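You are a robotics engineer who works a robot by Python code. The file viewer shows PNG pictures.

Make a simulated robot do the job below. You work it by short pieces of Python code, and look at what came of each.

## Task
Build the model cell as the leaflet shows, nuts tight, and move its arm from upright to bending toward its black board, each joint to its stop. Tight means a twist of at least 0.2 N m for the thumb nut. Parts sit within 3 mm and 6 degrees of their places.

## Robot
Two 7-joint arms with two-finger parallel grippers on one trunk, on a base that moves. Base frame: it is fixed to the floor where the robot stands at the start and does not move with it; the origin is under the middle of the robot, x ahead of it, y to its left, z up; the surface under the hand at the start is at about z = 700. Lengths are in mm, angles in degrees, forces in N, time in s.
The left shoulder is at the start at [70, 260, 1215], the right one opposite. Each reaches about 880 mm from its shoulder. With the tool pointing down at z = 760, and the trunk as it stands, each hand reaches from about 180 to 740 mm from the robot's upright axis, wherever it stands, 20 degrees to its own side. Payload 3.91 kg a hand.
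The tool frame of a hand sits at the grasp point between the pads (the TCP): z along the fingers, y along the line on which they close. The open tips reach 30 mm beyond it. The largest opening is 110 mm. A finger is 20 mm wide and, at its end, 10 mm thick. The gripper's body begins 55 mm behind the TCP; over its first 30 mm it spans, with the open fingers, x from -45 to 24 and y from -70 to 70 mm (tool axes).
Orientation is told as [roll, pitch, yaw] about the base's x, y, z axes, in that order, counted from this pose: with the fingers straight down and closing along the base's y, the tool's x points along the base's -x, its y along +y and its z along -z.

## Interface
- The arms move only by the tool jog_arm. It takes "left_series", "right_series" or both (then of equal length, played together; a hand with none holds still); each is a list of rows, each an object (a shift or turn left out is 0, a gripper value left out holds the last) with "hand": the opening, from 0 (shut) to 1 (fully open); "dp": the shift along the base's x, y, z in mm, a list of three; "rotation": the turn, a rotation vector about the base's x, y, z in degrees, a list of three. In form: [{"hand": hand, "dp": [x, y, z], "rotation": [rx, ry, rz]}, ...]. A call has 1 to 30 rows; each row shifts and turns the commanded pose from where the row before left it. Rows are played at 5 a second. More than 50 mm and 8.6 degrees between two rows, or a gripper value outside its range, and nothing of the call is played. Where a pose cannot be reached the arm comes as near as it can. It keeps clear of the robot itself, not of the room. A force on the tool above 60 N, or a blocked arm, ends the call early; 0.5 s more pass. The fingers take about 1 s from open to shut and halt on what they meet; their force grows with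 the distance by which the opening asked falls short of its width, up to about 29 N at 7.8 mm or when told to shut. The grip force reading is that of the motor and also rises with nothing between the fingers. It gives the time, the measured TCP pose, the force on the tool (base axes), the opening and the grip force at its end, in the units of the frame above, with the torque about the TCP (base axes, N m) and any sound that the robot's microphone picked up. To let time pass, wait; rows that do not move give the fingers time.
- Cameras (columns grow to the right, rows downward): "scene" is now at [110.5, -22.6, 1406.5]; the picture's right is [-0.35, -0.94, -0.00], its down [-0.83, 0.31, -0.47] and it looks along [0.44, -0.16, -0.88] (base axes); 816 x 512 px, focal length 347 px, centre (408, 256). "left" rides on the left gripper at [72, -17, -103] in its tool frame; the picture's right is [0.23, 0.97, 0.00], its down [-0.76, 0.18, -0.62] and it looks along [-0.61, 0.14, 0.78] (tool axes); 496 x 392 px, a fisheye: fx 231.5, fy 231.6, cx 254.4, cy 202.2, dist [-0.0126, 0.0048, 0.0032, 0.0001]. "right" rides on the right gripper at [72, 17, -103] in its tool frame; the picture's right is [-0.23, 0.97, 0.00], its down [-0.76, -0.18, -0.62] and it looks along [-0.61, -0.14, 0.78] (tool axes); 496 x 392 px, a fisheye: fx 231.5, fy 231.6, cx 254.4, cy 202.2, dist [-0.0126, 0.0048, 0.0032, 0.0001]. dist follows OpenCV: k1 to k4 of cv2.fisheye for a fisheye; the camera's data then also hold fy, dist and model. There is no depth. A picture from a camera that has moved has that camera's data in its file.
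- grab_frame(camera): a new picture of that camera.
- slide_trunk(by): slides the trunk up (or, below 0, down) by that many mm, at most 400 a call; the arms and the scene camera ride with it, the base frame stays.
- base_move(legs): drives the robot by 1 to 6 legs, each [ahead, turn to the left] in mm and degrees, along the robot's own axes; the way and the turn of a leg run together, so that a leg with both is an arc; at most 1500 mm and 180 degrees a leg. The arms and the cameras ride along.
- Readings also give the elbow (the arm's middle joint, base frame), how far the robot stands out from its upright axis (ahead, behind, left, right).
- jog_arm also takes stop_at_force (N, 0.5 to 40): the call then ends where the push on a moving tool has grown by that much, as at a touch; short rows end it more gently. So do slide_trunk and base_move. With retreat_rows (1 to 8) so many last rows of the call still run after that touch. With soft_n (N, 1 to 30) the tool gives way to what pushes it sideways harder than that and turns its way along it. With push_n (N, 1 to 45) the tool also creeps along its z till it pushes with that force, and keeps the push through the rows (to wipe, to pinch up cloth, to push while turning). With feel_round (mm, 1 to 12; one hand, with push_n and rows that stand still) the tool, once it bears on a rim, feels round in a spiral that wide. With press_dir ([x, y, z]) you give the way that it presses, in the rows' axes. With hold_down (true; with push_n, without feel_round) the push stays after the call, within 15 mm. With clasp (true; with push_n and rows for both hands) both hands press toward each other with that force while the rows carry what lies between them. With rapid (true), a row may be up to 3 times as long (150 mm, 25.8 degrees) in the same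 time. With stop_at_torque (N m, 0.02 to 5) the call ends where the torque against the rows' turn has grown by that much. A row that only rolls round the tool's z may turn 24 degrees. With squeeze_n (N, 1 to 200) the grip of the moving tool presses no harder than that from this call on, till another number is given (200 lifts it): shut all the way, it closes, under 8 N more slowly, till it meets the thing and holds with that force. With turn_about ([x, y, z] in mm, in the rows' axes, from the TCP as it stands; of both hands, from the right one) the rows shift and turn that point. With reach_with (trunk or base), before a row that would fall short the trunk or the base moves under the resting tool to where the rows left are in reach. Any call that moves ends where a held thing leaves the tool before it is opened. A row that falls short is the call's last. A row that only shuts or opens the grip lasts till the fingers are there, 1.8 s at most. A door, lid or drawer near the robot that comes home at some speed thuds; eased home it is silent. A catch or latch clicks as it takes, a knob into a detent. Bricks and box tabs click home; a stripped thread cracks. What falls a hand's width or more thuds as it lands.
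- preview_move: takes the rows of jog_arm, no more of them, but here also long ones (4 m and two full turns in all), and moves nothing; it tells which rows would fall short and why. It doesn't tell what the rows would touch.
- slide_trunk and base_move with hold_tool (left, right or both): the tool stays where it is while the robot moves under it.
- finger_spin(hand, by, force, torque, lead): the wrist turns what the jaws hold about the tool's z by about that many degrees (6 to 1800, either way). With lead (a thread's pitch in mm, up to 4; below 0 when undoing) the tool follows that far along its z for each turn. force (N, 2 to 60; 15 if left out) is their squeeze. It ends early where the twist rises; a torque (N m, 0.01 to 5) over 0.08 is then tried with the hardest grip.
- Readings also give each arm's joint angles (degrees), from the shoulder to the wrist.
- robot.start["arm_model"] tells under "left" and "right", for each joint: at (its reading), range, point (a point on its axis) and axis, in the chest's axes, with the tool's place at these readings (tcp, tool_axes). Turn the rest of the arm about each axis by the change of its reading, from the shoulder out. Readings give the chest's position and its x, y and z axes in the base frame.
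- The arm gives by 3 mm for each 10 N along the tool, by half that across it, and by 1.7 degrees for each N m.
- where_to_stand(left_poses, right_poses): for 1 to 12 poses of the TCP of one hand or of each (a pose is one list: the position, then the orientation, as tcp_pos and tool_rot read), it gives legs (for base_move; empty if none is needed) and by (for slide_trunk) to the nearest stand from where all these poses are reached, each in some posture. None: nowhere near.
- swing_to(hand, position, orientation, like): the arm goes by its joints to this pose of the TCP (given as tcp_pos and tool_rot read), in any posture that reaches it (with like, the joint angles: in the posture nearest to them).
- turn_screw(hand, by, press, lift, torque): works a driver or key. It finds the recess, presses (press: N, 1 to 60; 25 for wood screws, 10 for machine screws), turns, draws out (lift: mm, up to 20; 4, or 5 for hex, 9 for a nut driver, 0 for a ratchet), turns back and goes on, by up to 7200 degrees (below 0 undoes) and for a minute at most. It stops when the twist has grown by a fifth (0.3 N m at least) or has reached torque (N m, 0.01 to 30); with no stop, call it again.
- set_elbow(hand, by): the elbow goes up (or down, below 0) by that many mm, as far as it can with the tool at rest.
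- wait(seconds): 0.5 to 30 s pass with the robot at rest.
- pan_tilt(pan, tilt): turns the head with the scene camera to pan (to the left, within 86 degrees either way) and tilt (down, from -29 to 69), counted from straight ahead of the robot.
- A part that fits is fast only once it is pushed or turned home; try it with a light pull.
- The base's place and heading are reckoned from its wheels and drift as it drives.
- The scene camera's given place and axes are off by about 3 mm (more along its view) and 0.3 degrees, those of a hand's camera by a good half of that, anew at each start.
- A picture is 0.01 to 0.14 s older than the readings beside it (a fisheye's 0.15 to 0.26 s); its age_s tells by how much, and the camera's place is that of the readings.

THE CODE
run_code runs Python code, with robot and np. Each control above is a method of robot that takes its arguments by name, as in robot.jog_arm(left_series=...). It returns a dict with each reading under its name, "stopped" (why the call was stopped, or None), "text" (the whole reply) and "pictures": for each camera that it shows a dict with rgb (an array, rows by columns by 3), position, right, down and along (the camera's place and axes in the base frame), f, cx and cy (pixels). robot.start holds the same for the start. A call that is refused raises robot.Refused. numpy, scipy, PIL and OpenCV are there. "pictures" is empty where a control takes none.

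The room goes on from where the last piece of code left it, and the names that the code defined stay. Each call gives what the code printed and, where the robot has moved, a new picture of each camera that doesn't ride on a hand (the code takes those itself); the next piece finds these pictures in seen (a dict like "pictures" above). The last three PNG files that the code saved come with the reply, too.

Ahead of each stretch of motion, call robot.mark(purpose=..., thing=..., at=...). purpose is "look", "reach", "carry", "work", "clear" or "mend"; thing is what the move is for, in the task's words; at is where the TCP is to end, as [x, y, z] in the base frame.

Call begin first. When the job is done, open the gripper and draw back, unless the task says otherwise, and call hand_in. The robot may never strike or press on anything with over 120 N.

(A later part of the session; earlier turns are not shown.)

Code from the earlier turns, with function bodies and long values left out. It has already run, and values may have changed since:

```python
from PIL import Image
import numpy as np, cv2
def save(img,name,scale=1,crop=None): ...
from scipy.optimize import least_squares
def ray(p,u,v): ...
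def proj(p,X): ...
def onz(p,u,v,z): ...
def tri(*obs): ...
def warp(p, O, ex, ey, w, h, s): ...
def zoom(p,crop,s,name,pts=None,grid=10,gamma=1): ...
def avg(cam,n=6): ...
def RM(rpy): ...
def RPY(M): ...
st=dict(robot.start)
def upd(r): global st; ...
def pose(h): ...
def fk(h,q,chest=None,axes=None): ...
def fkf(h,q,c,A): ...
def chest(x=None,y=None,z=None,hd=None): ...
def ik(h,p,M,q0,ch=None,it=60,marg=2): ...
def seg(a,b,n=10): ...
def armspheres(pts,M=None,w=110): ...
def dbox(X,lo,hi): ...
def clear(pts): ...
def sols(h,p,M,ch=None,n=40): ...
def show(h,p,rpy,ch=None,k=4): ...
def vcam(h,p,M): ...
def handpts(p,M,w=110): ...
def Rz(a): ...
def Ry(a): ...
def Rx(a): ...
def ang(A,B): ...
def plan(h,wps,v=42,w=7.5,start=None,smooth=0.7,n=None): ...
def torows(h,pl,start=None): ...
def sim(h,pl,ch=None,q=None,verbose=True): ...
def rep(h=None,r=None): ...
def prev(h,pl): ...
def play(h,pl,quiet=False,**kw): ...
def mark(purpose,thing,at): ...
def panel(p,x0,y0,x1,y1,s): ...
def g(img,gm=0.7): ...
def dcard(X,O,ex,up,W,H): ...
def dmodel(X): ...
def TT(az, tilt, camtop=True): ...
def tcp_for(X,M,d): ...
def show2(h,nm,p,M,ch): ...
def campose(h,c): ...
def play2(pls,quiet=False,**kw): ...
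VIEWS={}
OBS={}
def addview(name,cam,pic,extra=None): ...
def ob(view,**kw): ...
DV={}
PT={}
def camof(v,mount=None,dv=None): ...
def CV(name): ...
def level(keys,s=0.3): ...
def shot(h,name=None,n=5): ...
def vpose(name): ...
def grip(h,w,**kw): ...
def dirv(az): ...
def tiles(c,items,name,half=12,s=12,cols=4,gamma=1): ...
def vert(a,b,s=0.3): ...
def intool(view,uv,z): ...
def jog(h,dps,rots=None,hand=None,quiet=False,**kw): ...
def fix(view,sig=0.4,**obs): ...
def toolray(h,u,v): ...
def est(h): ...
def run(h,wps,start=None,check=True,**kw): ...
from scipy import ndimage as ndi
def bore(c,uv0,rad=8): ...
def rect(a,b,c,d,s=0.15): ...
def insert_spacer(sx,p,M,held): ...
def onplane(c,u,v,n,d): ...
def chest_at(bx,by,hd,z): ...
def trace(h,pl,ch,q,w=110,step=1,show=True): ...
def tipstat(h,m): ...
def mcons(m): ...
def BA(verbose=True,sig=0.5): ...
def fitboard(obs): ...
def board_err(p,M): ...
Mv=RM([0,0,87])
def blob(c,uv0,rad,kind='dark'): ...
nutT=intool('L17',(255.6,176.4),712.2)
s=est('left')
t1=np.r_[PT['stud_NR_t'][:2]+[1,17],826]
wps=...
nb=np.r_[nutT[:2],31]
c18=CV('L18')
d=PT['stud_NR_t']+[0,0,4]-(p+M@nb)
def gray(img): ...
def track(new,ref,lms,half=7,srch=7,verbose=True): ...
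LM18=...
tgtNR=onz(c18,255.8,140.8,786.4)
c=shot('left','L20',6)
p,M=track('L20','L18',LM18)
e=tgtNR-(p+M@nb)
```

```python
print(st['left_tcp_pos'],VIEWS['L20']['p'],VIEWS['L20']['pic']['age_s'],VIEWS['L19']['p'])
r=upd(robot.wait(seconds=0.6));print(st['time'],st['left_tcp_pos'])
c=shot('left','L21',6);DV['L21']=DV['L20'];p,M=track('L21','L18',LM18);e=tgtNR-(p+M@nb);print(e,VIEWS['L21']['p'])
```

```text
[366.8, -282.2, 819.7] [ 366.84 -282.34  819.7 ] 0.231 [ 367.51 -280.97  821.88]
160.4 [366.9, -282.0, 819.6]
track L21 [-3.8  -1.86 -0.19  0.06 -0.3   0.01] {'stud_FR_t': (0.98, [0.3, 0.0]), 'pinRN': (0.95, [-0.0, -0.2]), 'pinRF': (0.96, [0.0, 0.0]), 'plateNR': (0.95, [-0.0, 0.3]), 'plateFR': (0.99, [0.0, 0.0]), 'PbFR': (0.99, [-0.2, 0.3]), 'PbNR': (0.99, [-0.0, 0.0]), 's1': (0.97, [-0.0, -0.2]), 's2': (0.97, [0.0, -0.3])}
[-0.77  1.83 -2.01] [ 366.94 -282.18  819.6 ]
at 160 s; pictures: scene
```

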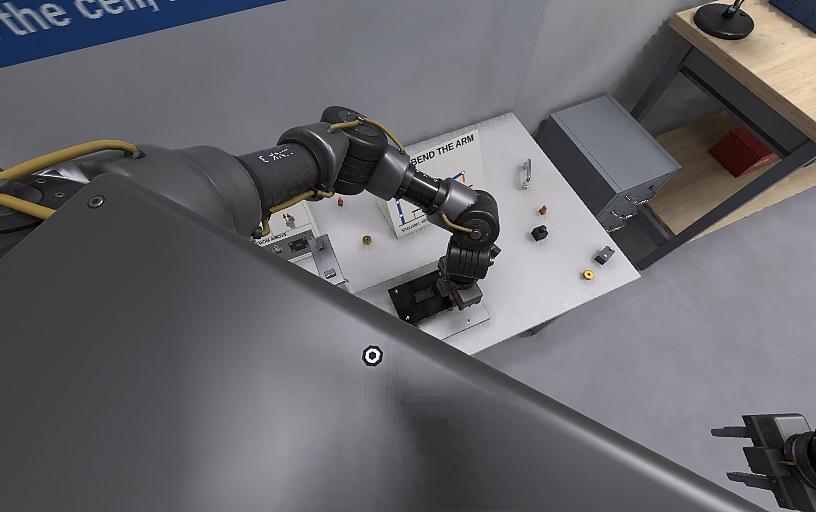

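```python
Z=[[0,0,0]]*2
jog('left',[[-0.6,2.0,0]]+Z,quiet=True)
c=shot('left','L22',6);DV['L22']=DV['L21'];p,M=track('L22','L18',LM18);e=tgtNR-(p+M@nb);print(e)
mark('work','thumb nut',p+[0,0,-14])
if np.hypot(*e[:2])<0.7:
    r=jog('left',[[0,0,-1]]*10,stop_at_force=3)
    upd(robot.wait(seconds=0.5))
    c=shot('left','L23',6);DV['L23']=DV['L22'];p,M=track('L23','L18',LM18);e=tgtNR-(p+M@nb);print(e)
    zoom(c,(200,110,310,210),9,'b.png',gamma=0.55)
```

```text
track L22 [-3.01 -0.68 -0.65  0.07 -0.22  0.04] {'stud_FR_t': (0.98, [0.2, 0.0]), 'pinRN': (0.94, [-0.2, -0.2]), 'pinRF': (0.95, [0.0, 0.0]), 'plateNR': (0.97, [0.0, 0.1]), 'plateFR': (0.99, [0.3, -0.0]), 'PbFR': (0.99, [-0.3, 0.5]), 'PbNR': (0.99, [-0.0, 0.1]), 's1': (0.97, [0.0, -0.2]), 's2': (0.95, [0.0, -0.3])}
[-0.24  0.52 -1.77]
left t 162.4 tcp [365.6, -280.0, 816.6] rot [0.0, 0.1, 86.9] F [0.3, 0.5, -0.9] T [0.0, 0.01, -0.02] w 24.5 28.9 
   q [57.5, 8.4, -105.0, 83.0, -65.7, -29.5, -56.6] elb [536.0, -142.4, 1171.6] clr 64 chest [79.8, -0.1, 1383.9]
STOPPED stopped in row 4 (left hand): the force on the tool changed by as much as was asked; the commanded pose now lies on the row's line, as far along as the tool got
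   left joints allow a turn about the tool's z of : [140.0, -240.0]
   stopped in row 4 (left hand) : the force on the tool changed by as much as was asked; the commanded pose now lies on the row's line, as far along as the tool got
track L23 [-3.44 -1.58  0.17  0.08 -0.25 -0.06] {'stud_FR_t': (0.98, [0.2, -0.2]), 'pinRN': (0.95, [0.0, -0.2]), 'pinRF': (0.96, [0.0, 0.0]), 'plateNR': (0.97, [0.0, 0.1]), 'plateFR': (0.99, [0.0, 0.0]), 'PbFR': (0.99, [-0.3, 0.6]), 'PbNR': (0.99, [-0.0, 0.1]), 's1': (0.96, [-0.0, -0.2]), 's2': (0.96, [-0.0, -0.2])}
[-0.04 -0.21 -0.02]
at 163 s; pictures: scene, b.png
```

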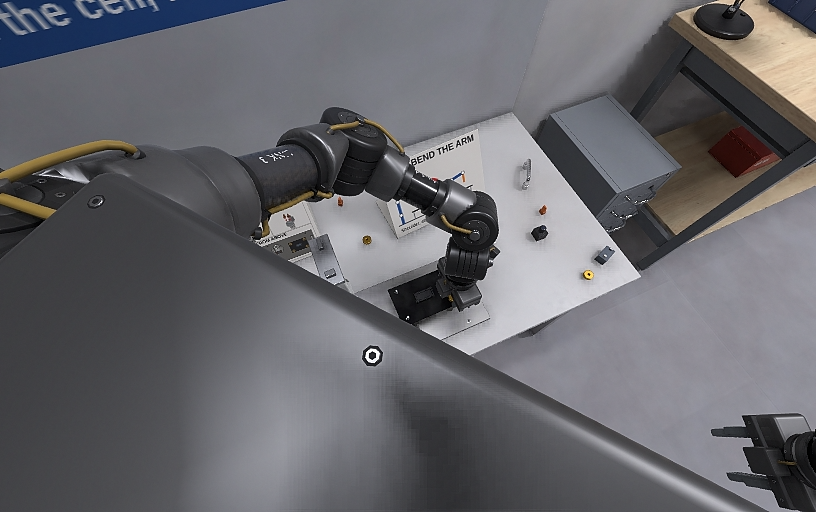

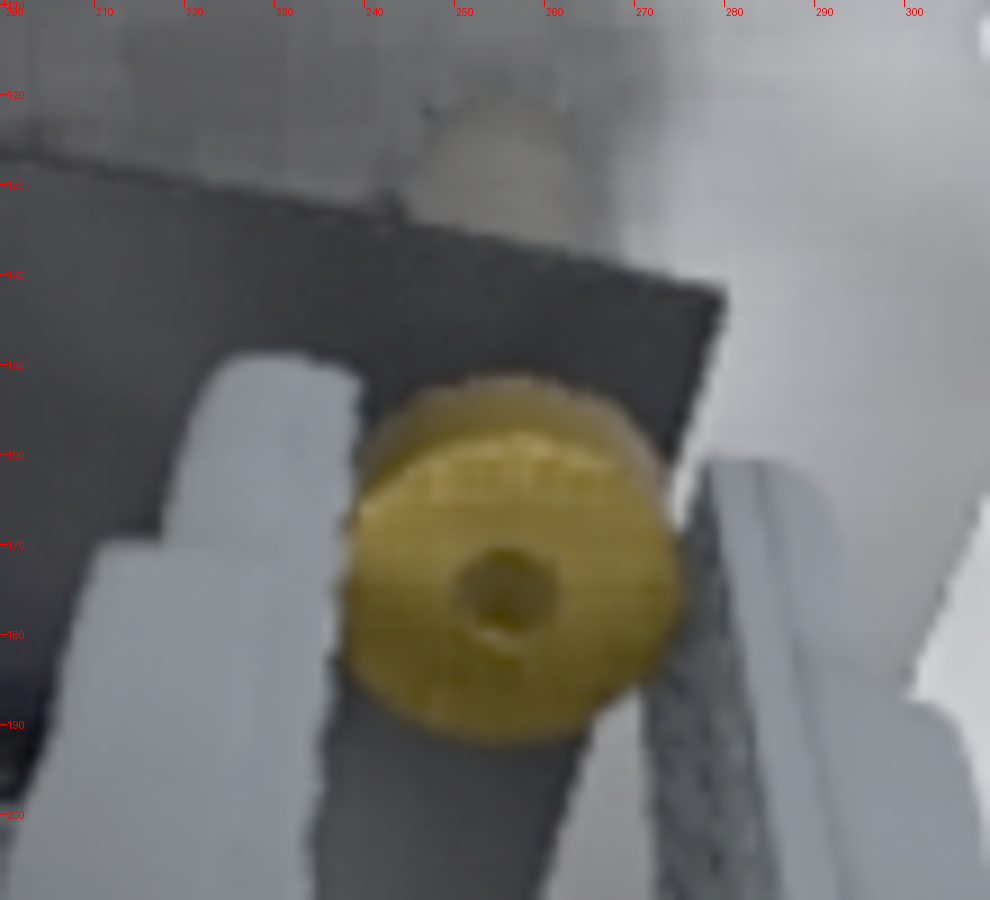

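```python
def roll(h,deg,step=20,tail=0,**kw):
    z=pose(h)[1][:,2];n=int(np.ceil(abs(deg)/step))
    rows=[{'rotation':[float(x) for x in z*deg/n]} for i in range(n)]+[{}]*tail
    r=upd(robot.jog_arm(**{h+'_series':rows},**kw));rep(h,r);return r
r=roll('left',132,15,tail=2,push_n=4)
c=shot('left','L24',6);DV['L24']=DV['L23'];print(vpose('L24')[0],vpose('L23')[0])
zoom(c,(150,60,360,240),5,'b.png',gamma=0.55)
```

```text
left t 165.3 tcp [365.7, -281.3, 810.0] rot [-0.2, -0.2, -45.3] F [-0.7, -1.2, 2.6] T [0.02, -0.02, 0.05] w 24.5 28.8 
   q [72.0, -1.6, -135.7, 85.5, -43.7, -15.0, -172.8] elb [513.6, -209.0, 1243.7] clr 142 chest [79.6, -0.3, 1383.9]
   left_mean force : [-0.11, -1.88, 2.92]
   right_mean force : [0.37, -0.36, 0.12]
   left joints allow a turn about the tool's z of : [0.0, -360.0]
[ 362.52 -282.87  811.41] [ 362.39 -282.01  817.42]
at 165 s; pictures: scene, b.png
```

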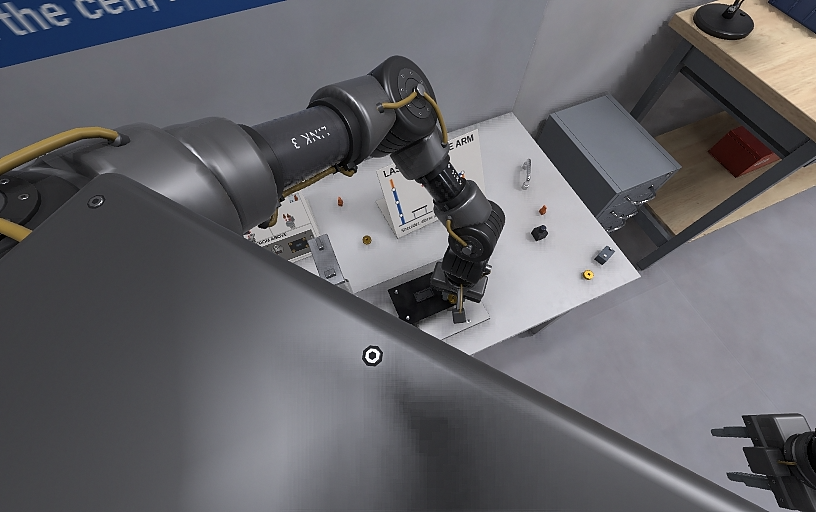

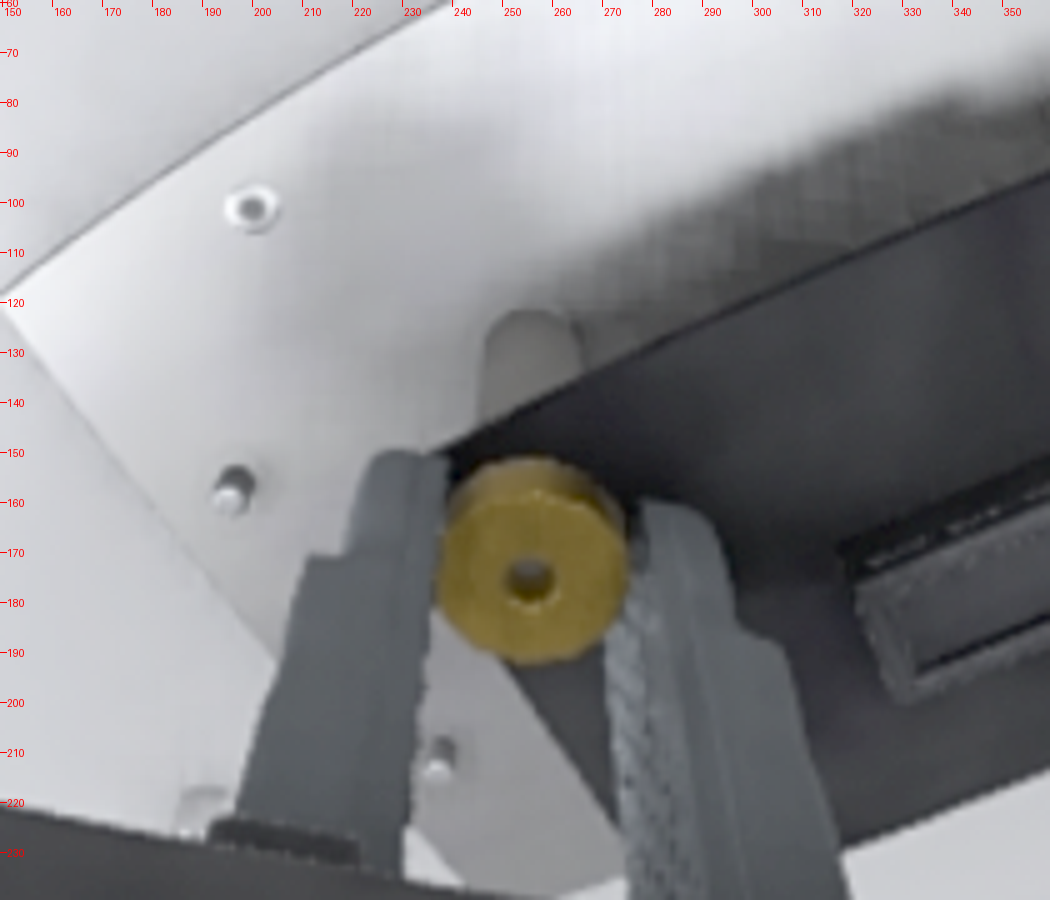

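```python
r=upd(robot.finger_spin(hand='left',by=720,force=15,torque=0.3,lead=1));print(r['text'])
upd(robot.wait(seconds=0.5))
c=shot('left','L25',6);DV['L25']=DV['L23'];print(vpose('L25')[0])
zoom(c,(150,60,360,240),5,'b.png',gamma=0.55)
```

```text
time: 218.7
left_tcp_pos: [364.9, -281.4, 808.1]
left_tool_rot: [-1.1, 0.0, 134.2]
left_force: [-0.3, 0.3, 0.3]
left_mean force: [0.02, 0.16, 0.27]
left_ft_torque: [-0.01, -0.01, 0.01]
left_grip_width: 38.7
left_grasp_force: 0.1
left_joint angles: [48.5, 8.8, -89.9, 77.8, -73.8, -38.5, -17.9]
left_elbow: [521.5, -117.9, 1133.8]
right_tcp_pos: [-92.6, -508.1, 953.9]
right_tool_rot: [0.0, -0.2, 65.8]
right_force: [-0.2, 0.1, 0.2]
right_mean force: [0.0, 0.02, 0.16]
right_ft_torque: [-0.02, 0.01, -0.01]
right_grip_width: 50.0
right_grasp_force: 0.0
right_joint angles: [42.7, 73.6, -71.3, 122.2, -72.6, -24.3, 12.6]
right_elbow: [-317.2, -499.3, 1291.2]
trunk travel left (down, up): [-893.0, 47.0]
robot x, y, heading: [80.1, -3.5, -54.2]
stands out: [504.0, 284.0, 351.0, 689.0]
chest position: [79.8, -0.2, 1383.9]
chest axes: [[0.5867, -0.8098, -0.0001], [0.8098, 0.5867, 0.0002], [-0.0001, -0.0002, 1.0]]
head pan, tilt: [28.0, 64.1]
fingers rolled: 720.0
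strokes: 6
[ 362.18 -282.8   808.  ]
at 219 s; pictures: scene, b.png
```

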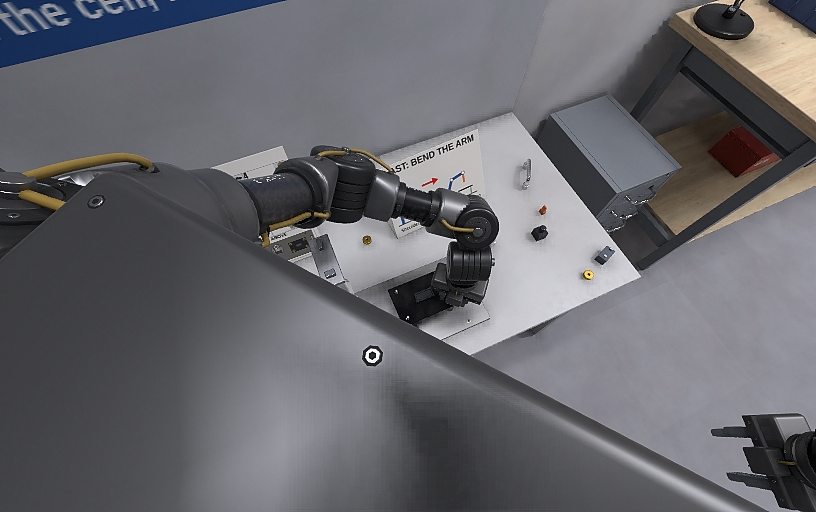

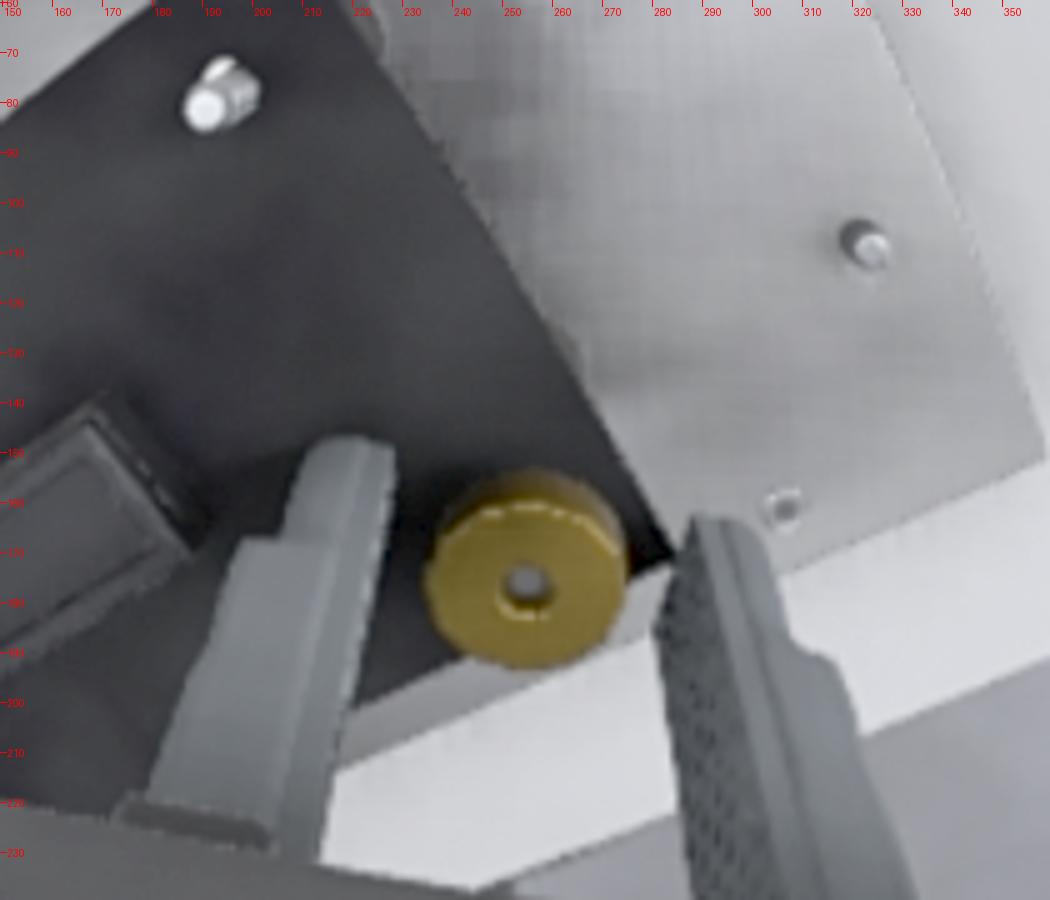

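```python
rep('left')
sc=avg('scene');addview('S25','scene',sc)
a=zoom(CV('S20'),(290,215,370,305),7,None);b=zoom(CV('S25'),(290,215,370,305),7,None)
im=Image.new('RGB',(a.width*2,a.height));im.paste(a,(0,0));im.paste(b,(a.width,0));im.save('a.png')
zoom(CV('L25'),(222,138,286,202),14,'b.png',gamma=0.55)
zoom(CV('L24'),(222,138,286,202),14,'c.png',gamma=0.55)
```

```text
left t 219.2 tcp [365.0, -281.4, 808.1] rot [-1.1, 0.0, 134.2] F [0.0, 1.6, -0.2] T [-0.02, -0.02, -0.02] w 38.7 0.0 
   q [48.6, 8.8, -89.9, 77.8, -73.8, -38.5, -17.9] elb [521.5, -117.9, 1133.8] clr 14 chest [79.8, -0.2, 1383.9]
at 219 s; pictures: a.png, b.png, c.png
```

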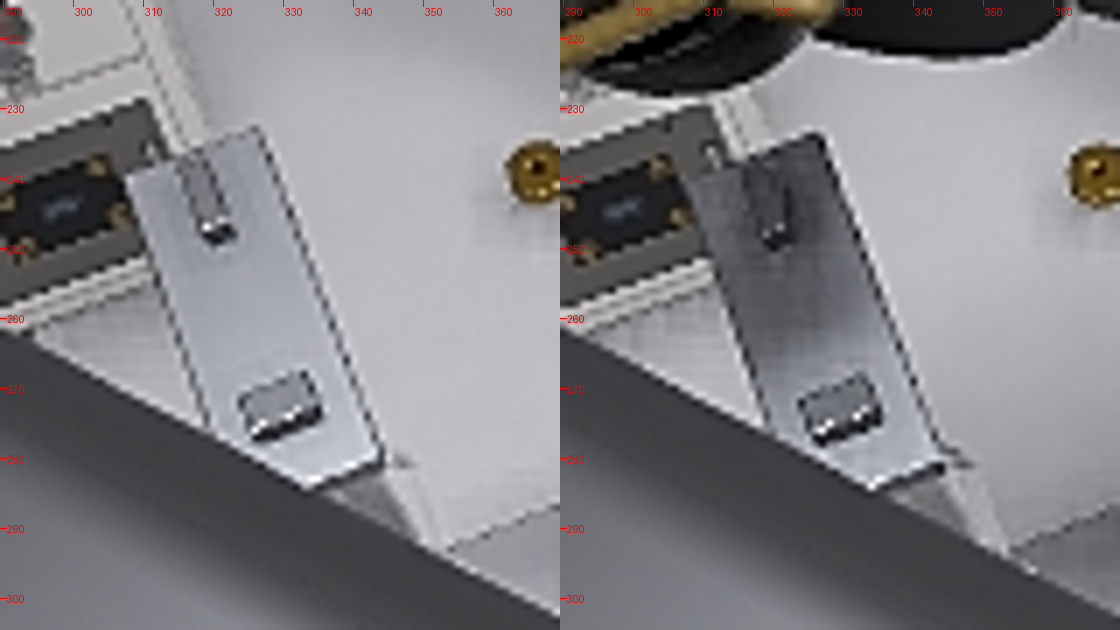

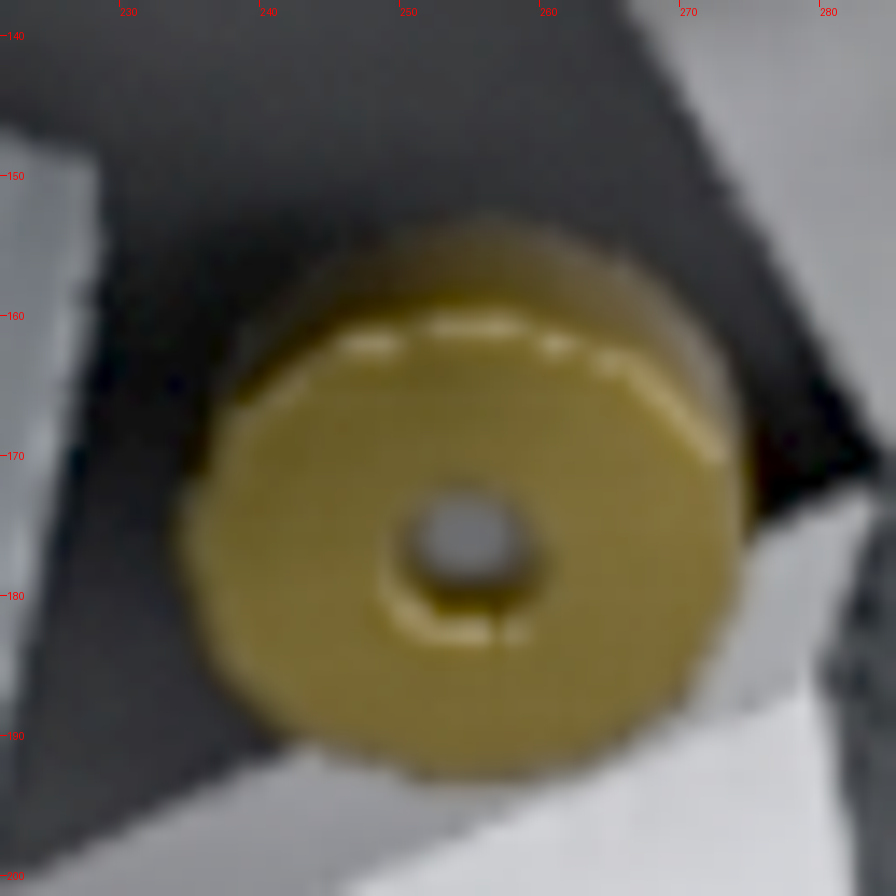

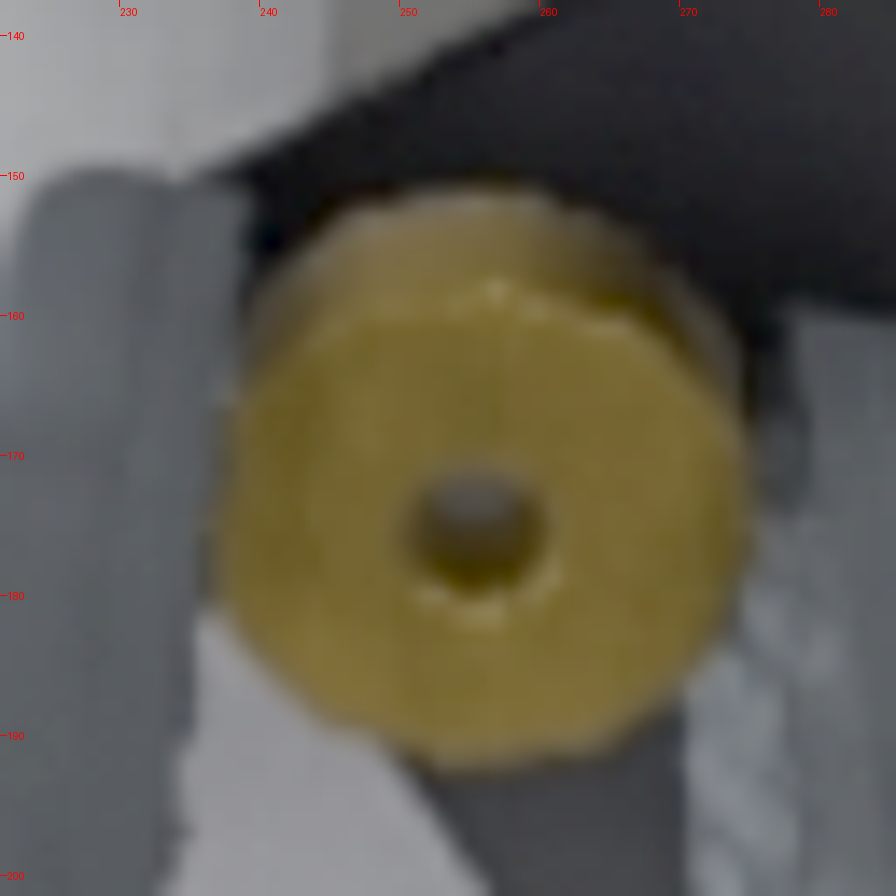

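```python
r=upd(robot.set_elbow(hand='left',by=95));rep('left',r)
p,M=est('left');nT=intool('L25',(254.6,177.6),789.5);print(nT)
Mt=RM([0,0,110]);ctr=p+M@np.array([-0.6,-0.2,24.]);pt=ctr-Mt@np.array([0,0,24.])
r=run('left',[(pt,Mt)],start=(p,M),check=False,smooth=0.3)
upd(robot.wait(seconds=0.5));c=shot('left','L26',6)
zoom(c,(222,138,286,202),14,'b.png',gamma=0.55,pts=[vpose('L26')[0]+vpose('L26')[1]@[0,0,19]])
```

```text
left t 220.8 tcp [365.2, -280.9, 808.6] rot [-1.1, 0.0, 134.2] F [-0.1, 0.6, 0.0] T [0.0, 0.0, 0.0] w 38.7 0.1 
   q [67.7, 1.2, -126.9, 83.3, -51.8, -18.2, 1.9] elb [520.5, -194.2, 1221.9] clr 120 chest [80.9, 0.3, 1382.0]
[-1.02 -0.22 18.51]
left t 222.2 tcp [365.5, -279.2, 807.1] rot [0.1, 0.1, 109.9] F [-0.5, -0.4, -0.4] T [-0.02, -0.02, -0.02] w 38.7 0.0 
   q [66.9, 2.5, -125.8, 83.9, -51.2, -19.4, -24.1] elb [525.7, -185.8, 1218.6] clr 116 chest [80.1, -0.8, 1383.8]
   left joints allow a turn about the tool's z of : [160.0, -220.0]
at 223 s; pictures: scene, b.png
```

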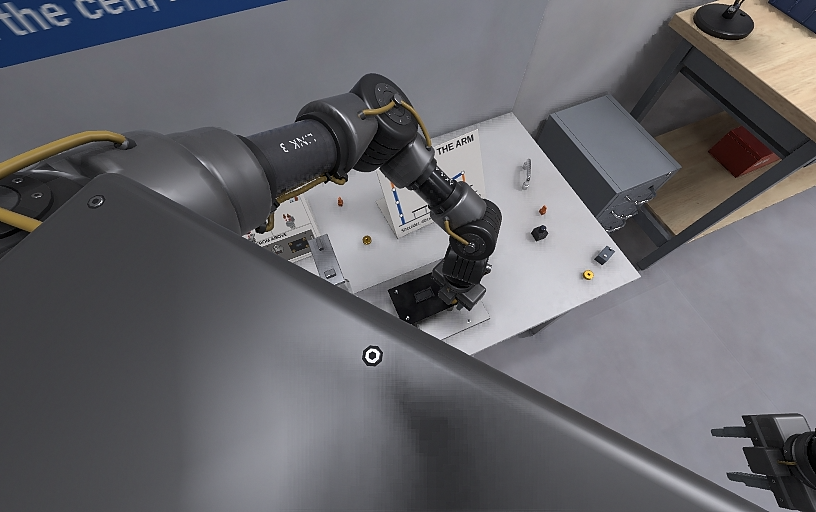

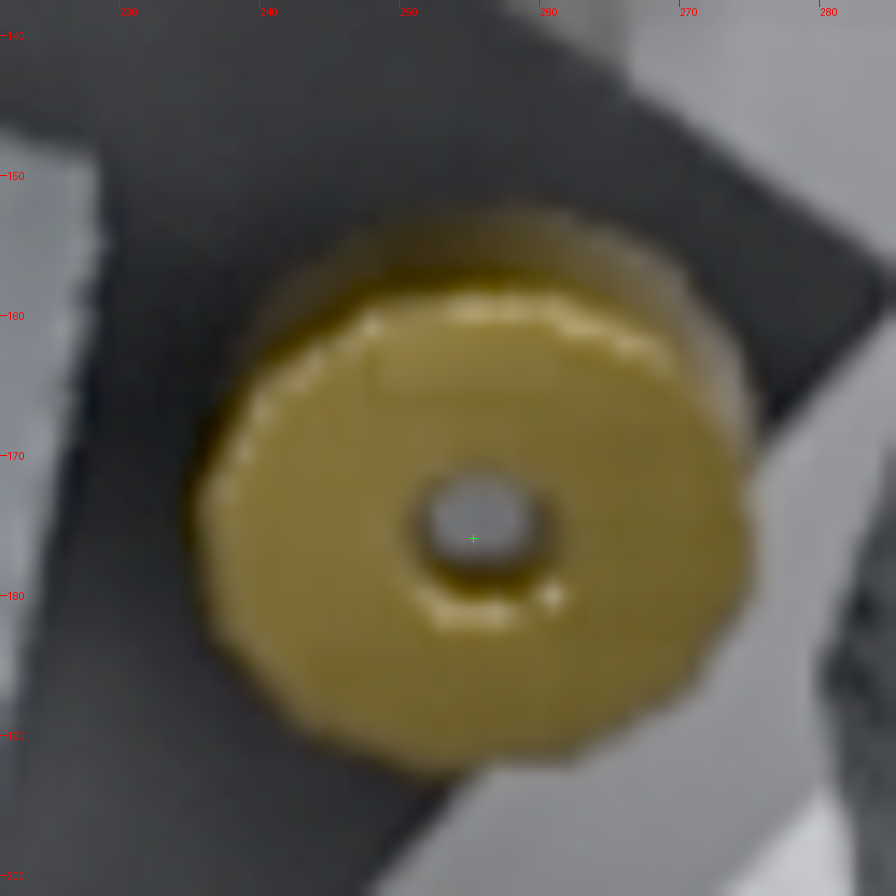

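```python
def tz(h):return round(st[h+'_ft_torque'][2],2)
def strokes(h,span=140,maxn=8,sq=14,lim=0.1,open_w=34,first_closed=False):
    n=int(np.ceil(span/23.5));fw=[{'rotation':[0,0,-span/n]}]*n;bk=[{'rotation':[0,0,span/n]}]*n
    for i in range(maxn):
        y0=st[h+'_tool_rot'][2]
        r=upd(robot.jog_arm(**{h+'_series':([] if (first_closed and i==0) else [{'hand':0}])+fw},squeeze_n=sq,stop_at_torque=lim))
        went=(y0-st[h+'_tool_rot'][2]+20)%360-20
        print(i,'t',st['time'],'went %.0f'%went,'F',st[h+'_force'],'T',st[h+'_ft_torque'],'w',st[h+'_grip_width'],st[h+'_grasp_force'],'q3,7',st[h+'_joint angles'][2],st[h+'_joint angles'][6],r['stopped'],r.get('sound',''))
        if r['stopped']:return went
        r=upd(robot.jog_arm(**{h+'_series':[{'hand':open_w/110}]+bk}))
        cl=clear(fk(h,st[h+'_joint angles'])[0])
        if r['stopped'] or cl<45:print('halt',r['stopped'],cl);return None
    return None
w=strokes('left',140,8);rep('left')
```

```text
0 t 225.4 went 140 F [1.0, -2.3, 0.6] T [-0.15, -0.02, 0.01] w 23.2 12.2 q3,7 -134.1 -159.3 None 
halt None 42.902704876728066
left t 227.6 tcp [364.8, -279.7, 809.4] rot [0.3, 0.0, 110.0] F [-0.1, -1.0, 0.5] T [0.06, 0.01, 0.0] w 34.2 0.0 
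   q [53.8, 9.0, -100.0, 80.6, -67.1, -32.5, -37.9] elb [532.6, -133.3, 1153.8] clr 43 chest [80.7, -0.7, 1383.6]
at 228 s; pictures: scene
```

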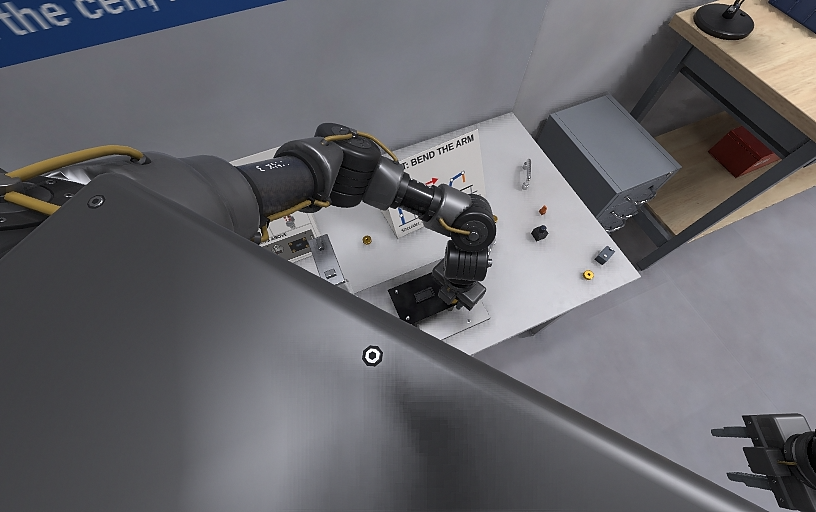

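```python
def strokes(h,yhi,ylo,maxn=8,sq=14,lim=0.1,open_w=34,first_closed=False,mincl=40):
    for i in range(maxn):
        y0=st[h+'_tool_rot'][2];span=(y0-ylo)%360;n=int(np.ceil(span/23.5))
        r=upd(robot.jog_arm(**{h+'_series':([] if (first_closed and i==0) else [{'hand':0}])+[{'rotation':[0,0,-span/n]}]*n},squeeze_n=sq,stop_at_torque=lim))
        went=(y0-st[h+'_tool_rot'][2]+20)%360-20
        print(i,'t',st['time'],'went %.0f'%went,'F',st[h+'_force'],'T',st[h+'_ft_torque'],'w',st[h+'_grip_width'],st[h+'_grasp_force'],'q3,7',st[h+'_joint angles'][2],st[h+'_joint angles'][6],r['stopped'],[r[k] for k in r if 'sound' in k or 'heard' in k])
        if r['stopped']:return went
        span=(yhi-ylo)%360;n=int(np.ceil(span/23.5))
        r=upd(robot.jog_arm(**{h+'_series':[{'hand':open_w/110}]+[{'rotation':[0,0,span/n]}]*n}))
        cl=clear(fk(h,st[h+'_joint angles'])[0]);print('   back, clr %.0f'%cl,st[h+'_tcp_pos'],st[h+'_tool_rot'])
        if r['stopped'] or cl<mincl:print('halt',r['stopped'],cl);return None
    return None
w=strokes('left',80,-37,9);rep('left')
```

```text
0 t 230.3 went 147 F [-0.5, -3.9, 0.6] T [-0.03, 0.01, 0.02] w 23.3 14.3 q3,7 -134.4 -166.2 None []
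   back, clr 65 [363.9, -281.3, 808.1] [0.3, 0.0, 80.2]
1 t 234.5 went 118 F [0.9, -3.2, -0.5] T [-0.03, -0.06, -0.01] w 24.7 14.2 q3,7 -134.8 -166.0 None []
   back, clr 61 [365.4, -280.1, 808.1] [0.5, 0.0, 79.9]
2 t 238.7 went 118 F [2.2, -3.4, -0.2] T [-0.15, -0.03, 0.02] w 23.1 13.7 q3,7 -135.1 -166.0 None []
   back, clr 62 [365.8, -280.0, 807.8] [0.5, 0.1, 79.8]
3 t 243.0 went 117 F [2.3, -4.6, 0.2] T [-0.09, -0.07, 0.05] w 24.7 13.3 q3,7 -134.2 -166.3 None []
   back, clr 60 [365.5, -280.0, 807.4] [0.5, 0.0, 79.9]
4 t 247.3 went 61 F [-1.4, -2.3, -0.7] T [-0.05, 0.04, -0.14] w 23.1 13.4 q3,7 -119.7 -118.7 stopped in row 6 (left hand): the torque grew by the amount asked; the commanded pose is now the measured one []
left t 247.3 tcp [363.6, -281.7, 807.2] rot [0.2, 0.1, 18.8] F [-1.4, -2.3, -0.7] T [-0.05, 0.04, -0.14] w 23.1 13.4 
   q [64.0, 4.3, -119.7, 82.6, -55.4, -21.7, -118.7] elb [532.9, -172.9, 1203.9] clr 100 chest [80.7, -0.7, 1384.1]
at 247 s; pictures: scene
```

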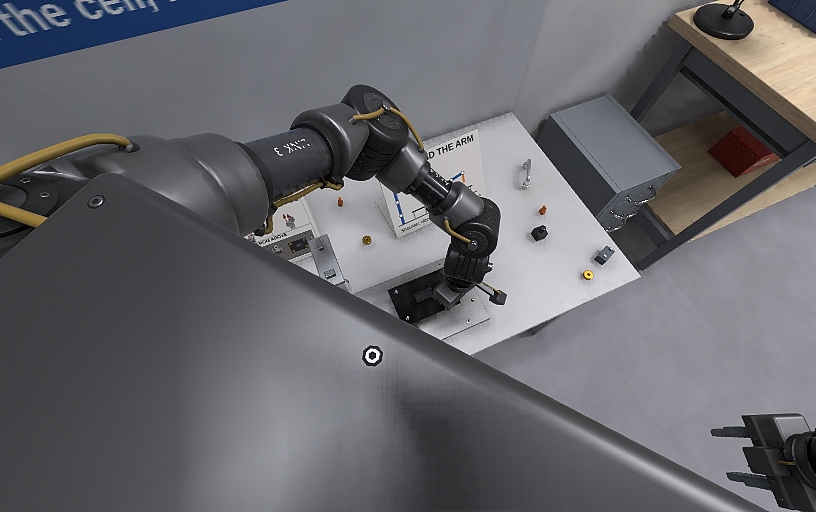

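```python
r=upd(robot.jog_arm(left_series=[{'hand':0},{},{}],squeeze_n=200));rep('left',r)
for i in range(6):
    y0=st['left_tool_rot'][2]
    need=max(0.32-st['left_ft_torque'][2],0.05)
    r=upd(robot.jog_arm(left_series=[{'rotation':[0,0,-2]}]*3+[{}],stop_at_torque=need))
    print(st['left_tool_rot'],st['left_ft_torque'],st['left_force'],st['left_grip_width'],r['stopped'])
    if st['left_ft_torque'][2]>0.27 or r['stopped']:break
```

```text
left t 247.9 tcp [363.6, -281.7, 807.2] rot [0.2, 0.2, 19.0] F [-1.9, -1.8, 0.8] T [0.02, 0.02, -0.1] w 23.0 28.0 
   q [63.9, 4.4, -119.7, 82.6, -55.3, -21.8, -118.6] elb [531.5, -174.4, 1202.4] clr 100 chest [80.1, -0.9, 1384.1]
   left_mean force : [-1.87, -1.51, -0.03]
   right_mean force : [-0.18, 0.14, -0.29]
   left joints allow a turn about the tool's z of : [70.0, -310.0]
[0.2, 0.4, 13.8] [-0.12, -0.04, 0.12] [-3.0, -2.9, -1.3] 23.0 None
[0.1, 0.1, 8.0] [-0.03, -0.06, 0.21] [-2.9, -2.7, 0.2] 23.0 None
[0.2, 0.3, 5.4] [0.04, -0.04, -0.13] [-0.6, 0.1, 0.3] 23.0 stopped in row 3 (left hand): the torque grew by the amount asked; the commanded pose is now the measured one
at 252 s; pictures: scene
```

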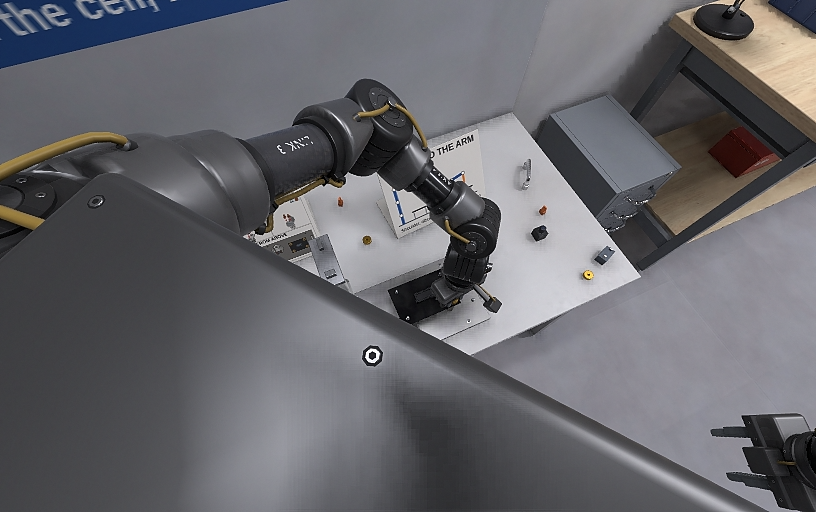

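```python
def tighten(h,goal=0.30,first=4,maxit=10):
    step=first
    for i in range(maxit):
        r=upd(robot.jog_arm(**{h+'_series':[{'rotation':[0,0,-step/2]}]*2+[{}]}))
        t=np.mean([st[h+'_ft_torque'][2]]+[robot.grab_frame(camera=h).get(h+'_ft_torque',st[h+'_ft_torque'])[2] for k in range(2)])
        print('step %.1f'%step,st[h+'_tool_rot'],st[h+'_ft_torque'],'%.3f'%t,st[h+'_force'],st[h+'_grip_width'],r['stopped'],[r[k] for k in r if 'sound' in k or 'heard' in k])
        if t>=goal-0.02 or r['stopped']:break
        step=float(np.clip((goal-t)/0.018,2,10))
    return t
t=tighten('left',first=3)
```

```text
step 3.0 [0.2, 0.3, 3.4] [-0.08, -0.02, 0.33] 0.330 [-1.6, -2.3, 0.3] 23.0 None []
at 253 s; pictures: scene
```

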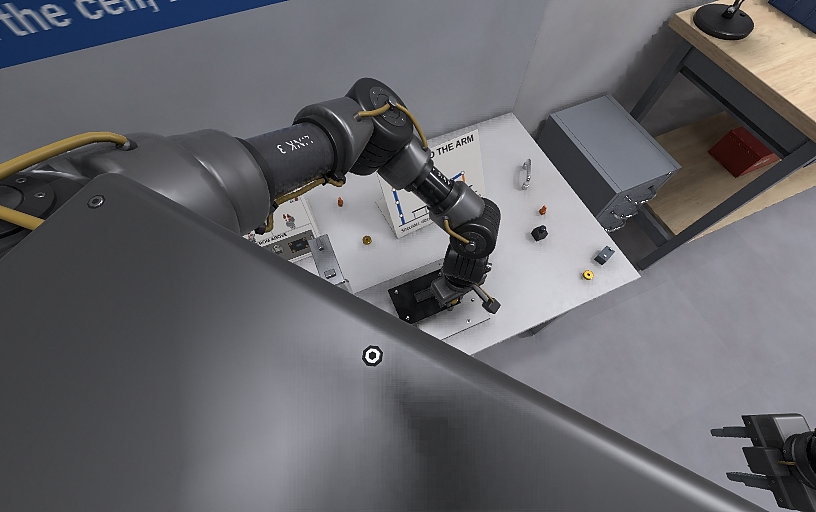

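```python
s=est('left')
mark('clear','thumb nut',[595,-115,865])
grip('left',42)
c=shot('left','L27',6);zoom(c,(150,60,360,240),4,'b.png',gamma=0.55)
Mk=RM([0,0,62])
r=run('left',[(s[0]+[0,0,38],None,None,16),([440,-265,862],RM([0,0,30]),None,30),([540,-195,865],RM([0,0,48]),40,35),([598,-120,865],Mk,36,30)],start=s)
if r and not r['stopped']:
    mark('reach','thumb nut',[540,-526,790])
    r=upd(robot.base_move(legs=[[0,54.5]]));rep(None,r);print(st['robot x, y, heading'])
    r=upd(robot.pan_tilt(pan=-22,tilt=66))
```

```text
left t 253.3 tcp [364.7, -280.3, 808.3] rot [0.1, 0.2, 2.8] F [0.4, -0.3, -0.1] T [-0.01, 0.01, 0.01] w 41.9 0.0 
   q [65.8, 3.5, -123.5, 83.3, -52.5, -19.9, -132.8] elb [531.2, -179.9, 1212.4] clr 109 chest [81.7, -0.8, 1383.0]
   left_mean force : [-0.38, -0.57, 0.15]
   right_mean force : [-0.11, 0.33, -0.12]
   left joints allow a turn about the tool's z of : [50.0, -330.0]
sim 15 rows; arm clr 63 hand clr 59 err 0.0 [  70.   47. -117.  102.  -51.  -21. -103.] [ 694.   41. 1276.]
left t 256.7 tcp [597.6, -119.5, 865.7] rot [-0.1, 0.3, 61.3] F [0.2, 0.1, 0.3] T [0.01, 0.03, 0.01] w 36.9 0.1 
   q [70.1, 47.5, -117.3, 102.0, -50.2, -21.2, -104.6] elb [692.1, 40.4, 1277.5] clr 67 chest [81.9, -0.3, 1383.1]
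   left joints allow a turn about the tool's z of : [70.0, -280.0]
left t 259.7 tcp [481.5, 345.2, 866.8] rot [-0.1, 0.3, 115.8] F [-1.4, -0.2, -0.5] T [0.03, 0.02, -0.03] w 36.9 0.0 
   q [70.1, 47.4, -117.2, 102.1, -50.5, -21.3, -103.8] elb [406.0, 523.3, 1276.4] clr 257 chest [81.6, -1.6, 1383.2]
right t 259.7 tcp [391.7, -440.5, 954.8] rot [0.1, -0.3, 120.0] F [0.3, -0.3, -0.4] T [-0.01, 0.03, 0.0] w 50.0 0.2 
   q [42.5, 73.6, -71.3, 122.0, -72.5, -24.4, 12.5] elb [253.5, -616.1, 1289.5] clr 311 chest [81.6, -1.6, 1383.2]
[83.1, 0.8, -0.2]
at 261 s; pictures: scene, b.png
```

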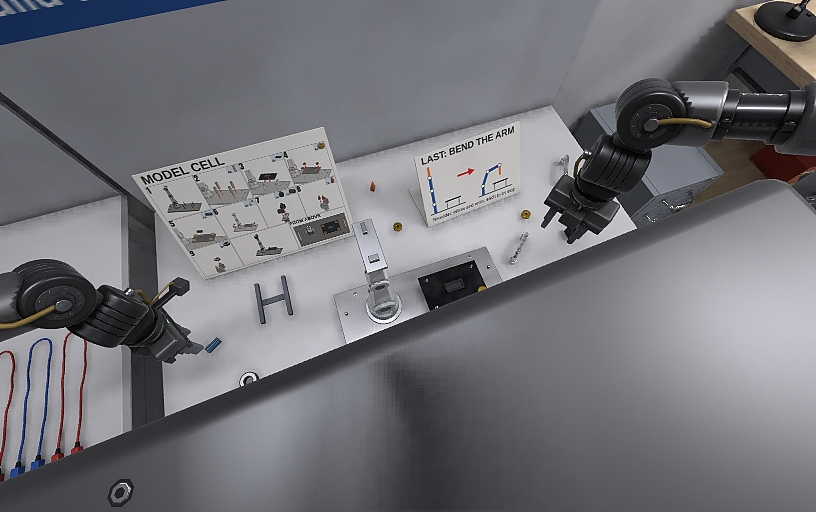

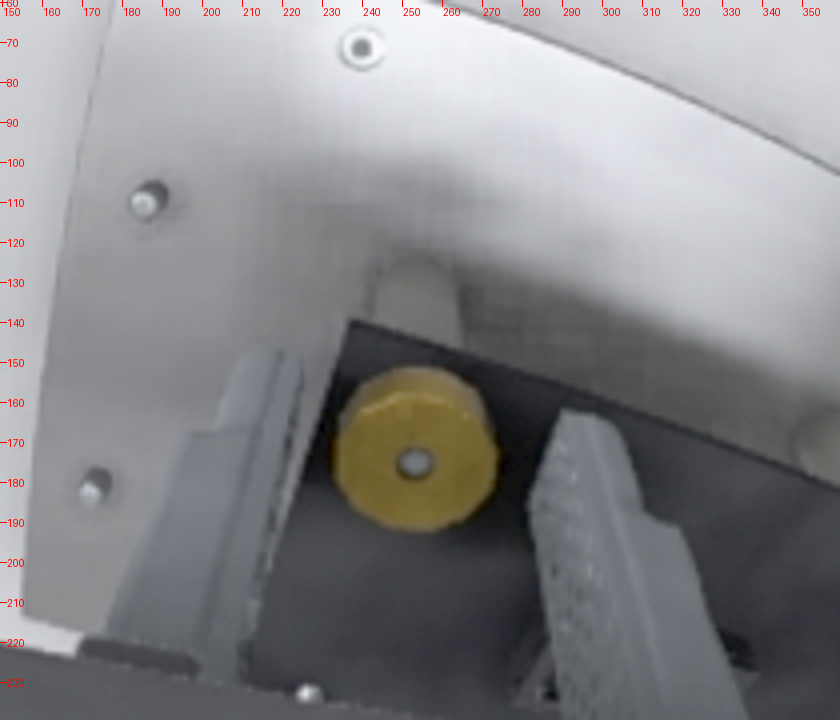

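```python
def run(h,wps,start=None,check=True,tail=2,**kw):
    s=est(h) if start is None else start
    pk={k:kw.pop(k) for k in('v','w','smooth','n') if k in kw}
    pl=plan(h,wps,start=s,**pk);rows=torows(h,pl,s)+[{}]*tail
    if check:
        sim(h,pl)
        idx=np.unique(np.linspace(0,len(pl)-1,min(30,len(pl))).round().astype(int))
        t=robot.preview_move(**{h+'_series':torows(h,[pl[i] for i in idx],s)})['text']
        if t!='every row is in reach':print('NOT RUN:',t);return None
    for part in np.array_split(np.arange(len(rows)),int(np.ceil(len(rows)/30))):
        r=upd(robot.jog_arm(**{h+'_series':[rows[i] for i in part]},**kw))
        if r['stopped']:break
    rep(h,r);return r
def findnut(c,X0,ztop=712.2,th=11.5,rad=12.6):
    hsv=cv2.cvtColor(c['rgb'],cv2.COLOR_RGB2HSV).astype(float);rgb=c['rgb'].astype(float)
    yel=np.clip(((rgb[...,0]+rgb[...,1])/2-rgb[...,2])/np.maximum(rgb.max(2),20)/0.3,0,1)
    X=np.array(X0,float);V,U=np.mgrid[:392,:496]
    for i in range(4):
        ring=np.array([np.r_[X[:2],z]+rad*dirv(a) for a in range(0,360,10) for z in(ztop,ztop-th)]);uv=proj(c,ring)
        hull=cv2.convexHull(uv.astype(np.float32));m=cv2.moments(hull);cp=np.array([m['m10'],m['m01']])/m['m00']
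        near=np.hypot(U-cp[0],V-cp[1])<np.sqrt(m['m00']/np.pi)+9
        mask=ndi.binary_fill_holes((yel>0.5)&near);co=np.array([U[mask].mean(),V[mask].mean()])
        zc=ztop-th/2;X[:2]+=(onz(c,*co,zc)-onz(c,*cp,zc))[:2]
    print('nut',X,'area',mask.sum(),round(m['m00']));return X
print(findnut(CV('L15'),PT['nut1']))
mark('reach','thumb nut',np.r_[PT['nut2'][:2],775])
r=upd(robot.slide_trunk(by=-80))
Mn=RM([0,0,186])
tn=np.r_[PT['nut2'][:2],775]
r=run('right',[([500,-290,865],RM([0,0,155]),44),([600,-190,835],Mn,44,35),(tn,Mn,44,22)])
if r:
    c=shot('right','R21',6);X=findnut(c,PT['nut2'])
    zoom(c,(0,0,496,300),2.6,'a.png',pts=[PT[k] for k in PT if k[:2] in('pl','pi','st','nu')]+[X],grid=20,gamma=0.8)
```

```text
nut [315.77 162.18 712.29] area 807 839
[315.77 162.18 712.29]
sim 15 rows; arm clr 51 hand clr 13 err 0.0 [ 63.  13. -93.  55. -67. -16. -57.] [ 486. -318. 1135.]
right t 266.4 tcp [642.8, -171.1, 775.3] rot [0.1, -0.2, -174.4] F [0.0, 0.2, -0.3] T [0.01, 0.01, -0.04] w 44.6 0.1 
   q [68.2, 12.5, -106.2, 57.8, -61.4, -7.3, -49.2] elb [495.5, -314.5, 1156.1] clr 52 chest [81.3, 0.6, 1303.3]
   left_mean force : [0.26, -0.52, -0.29]
   right_mean force : [0.11, -0.02, -0.36]
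   right joints allow a turn about the tool's z of : [360.0, -150.0]
nut [ 641.77 -170.95  712.24] area 868 898
at 266 s; pictures: scene, a.png
```

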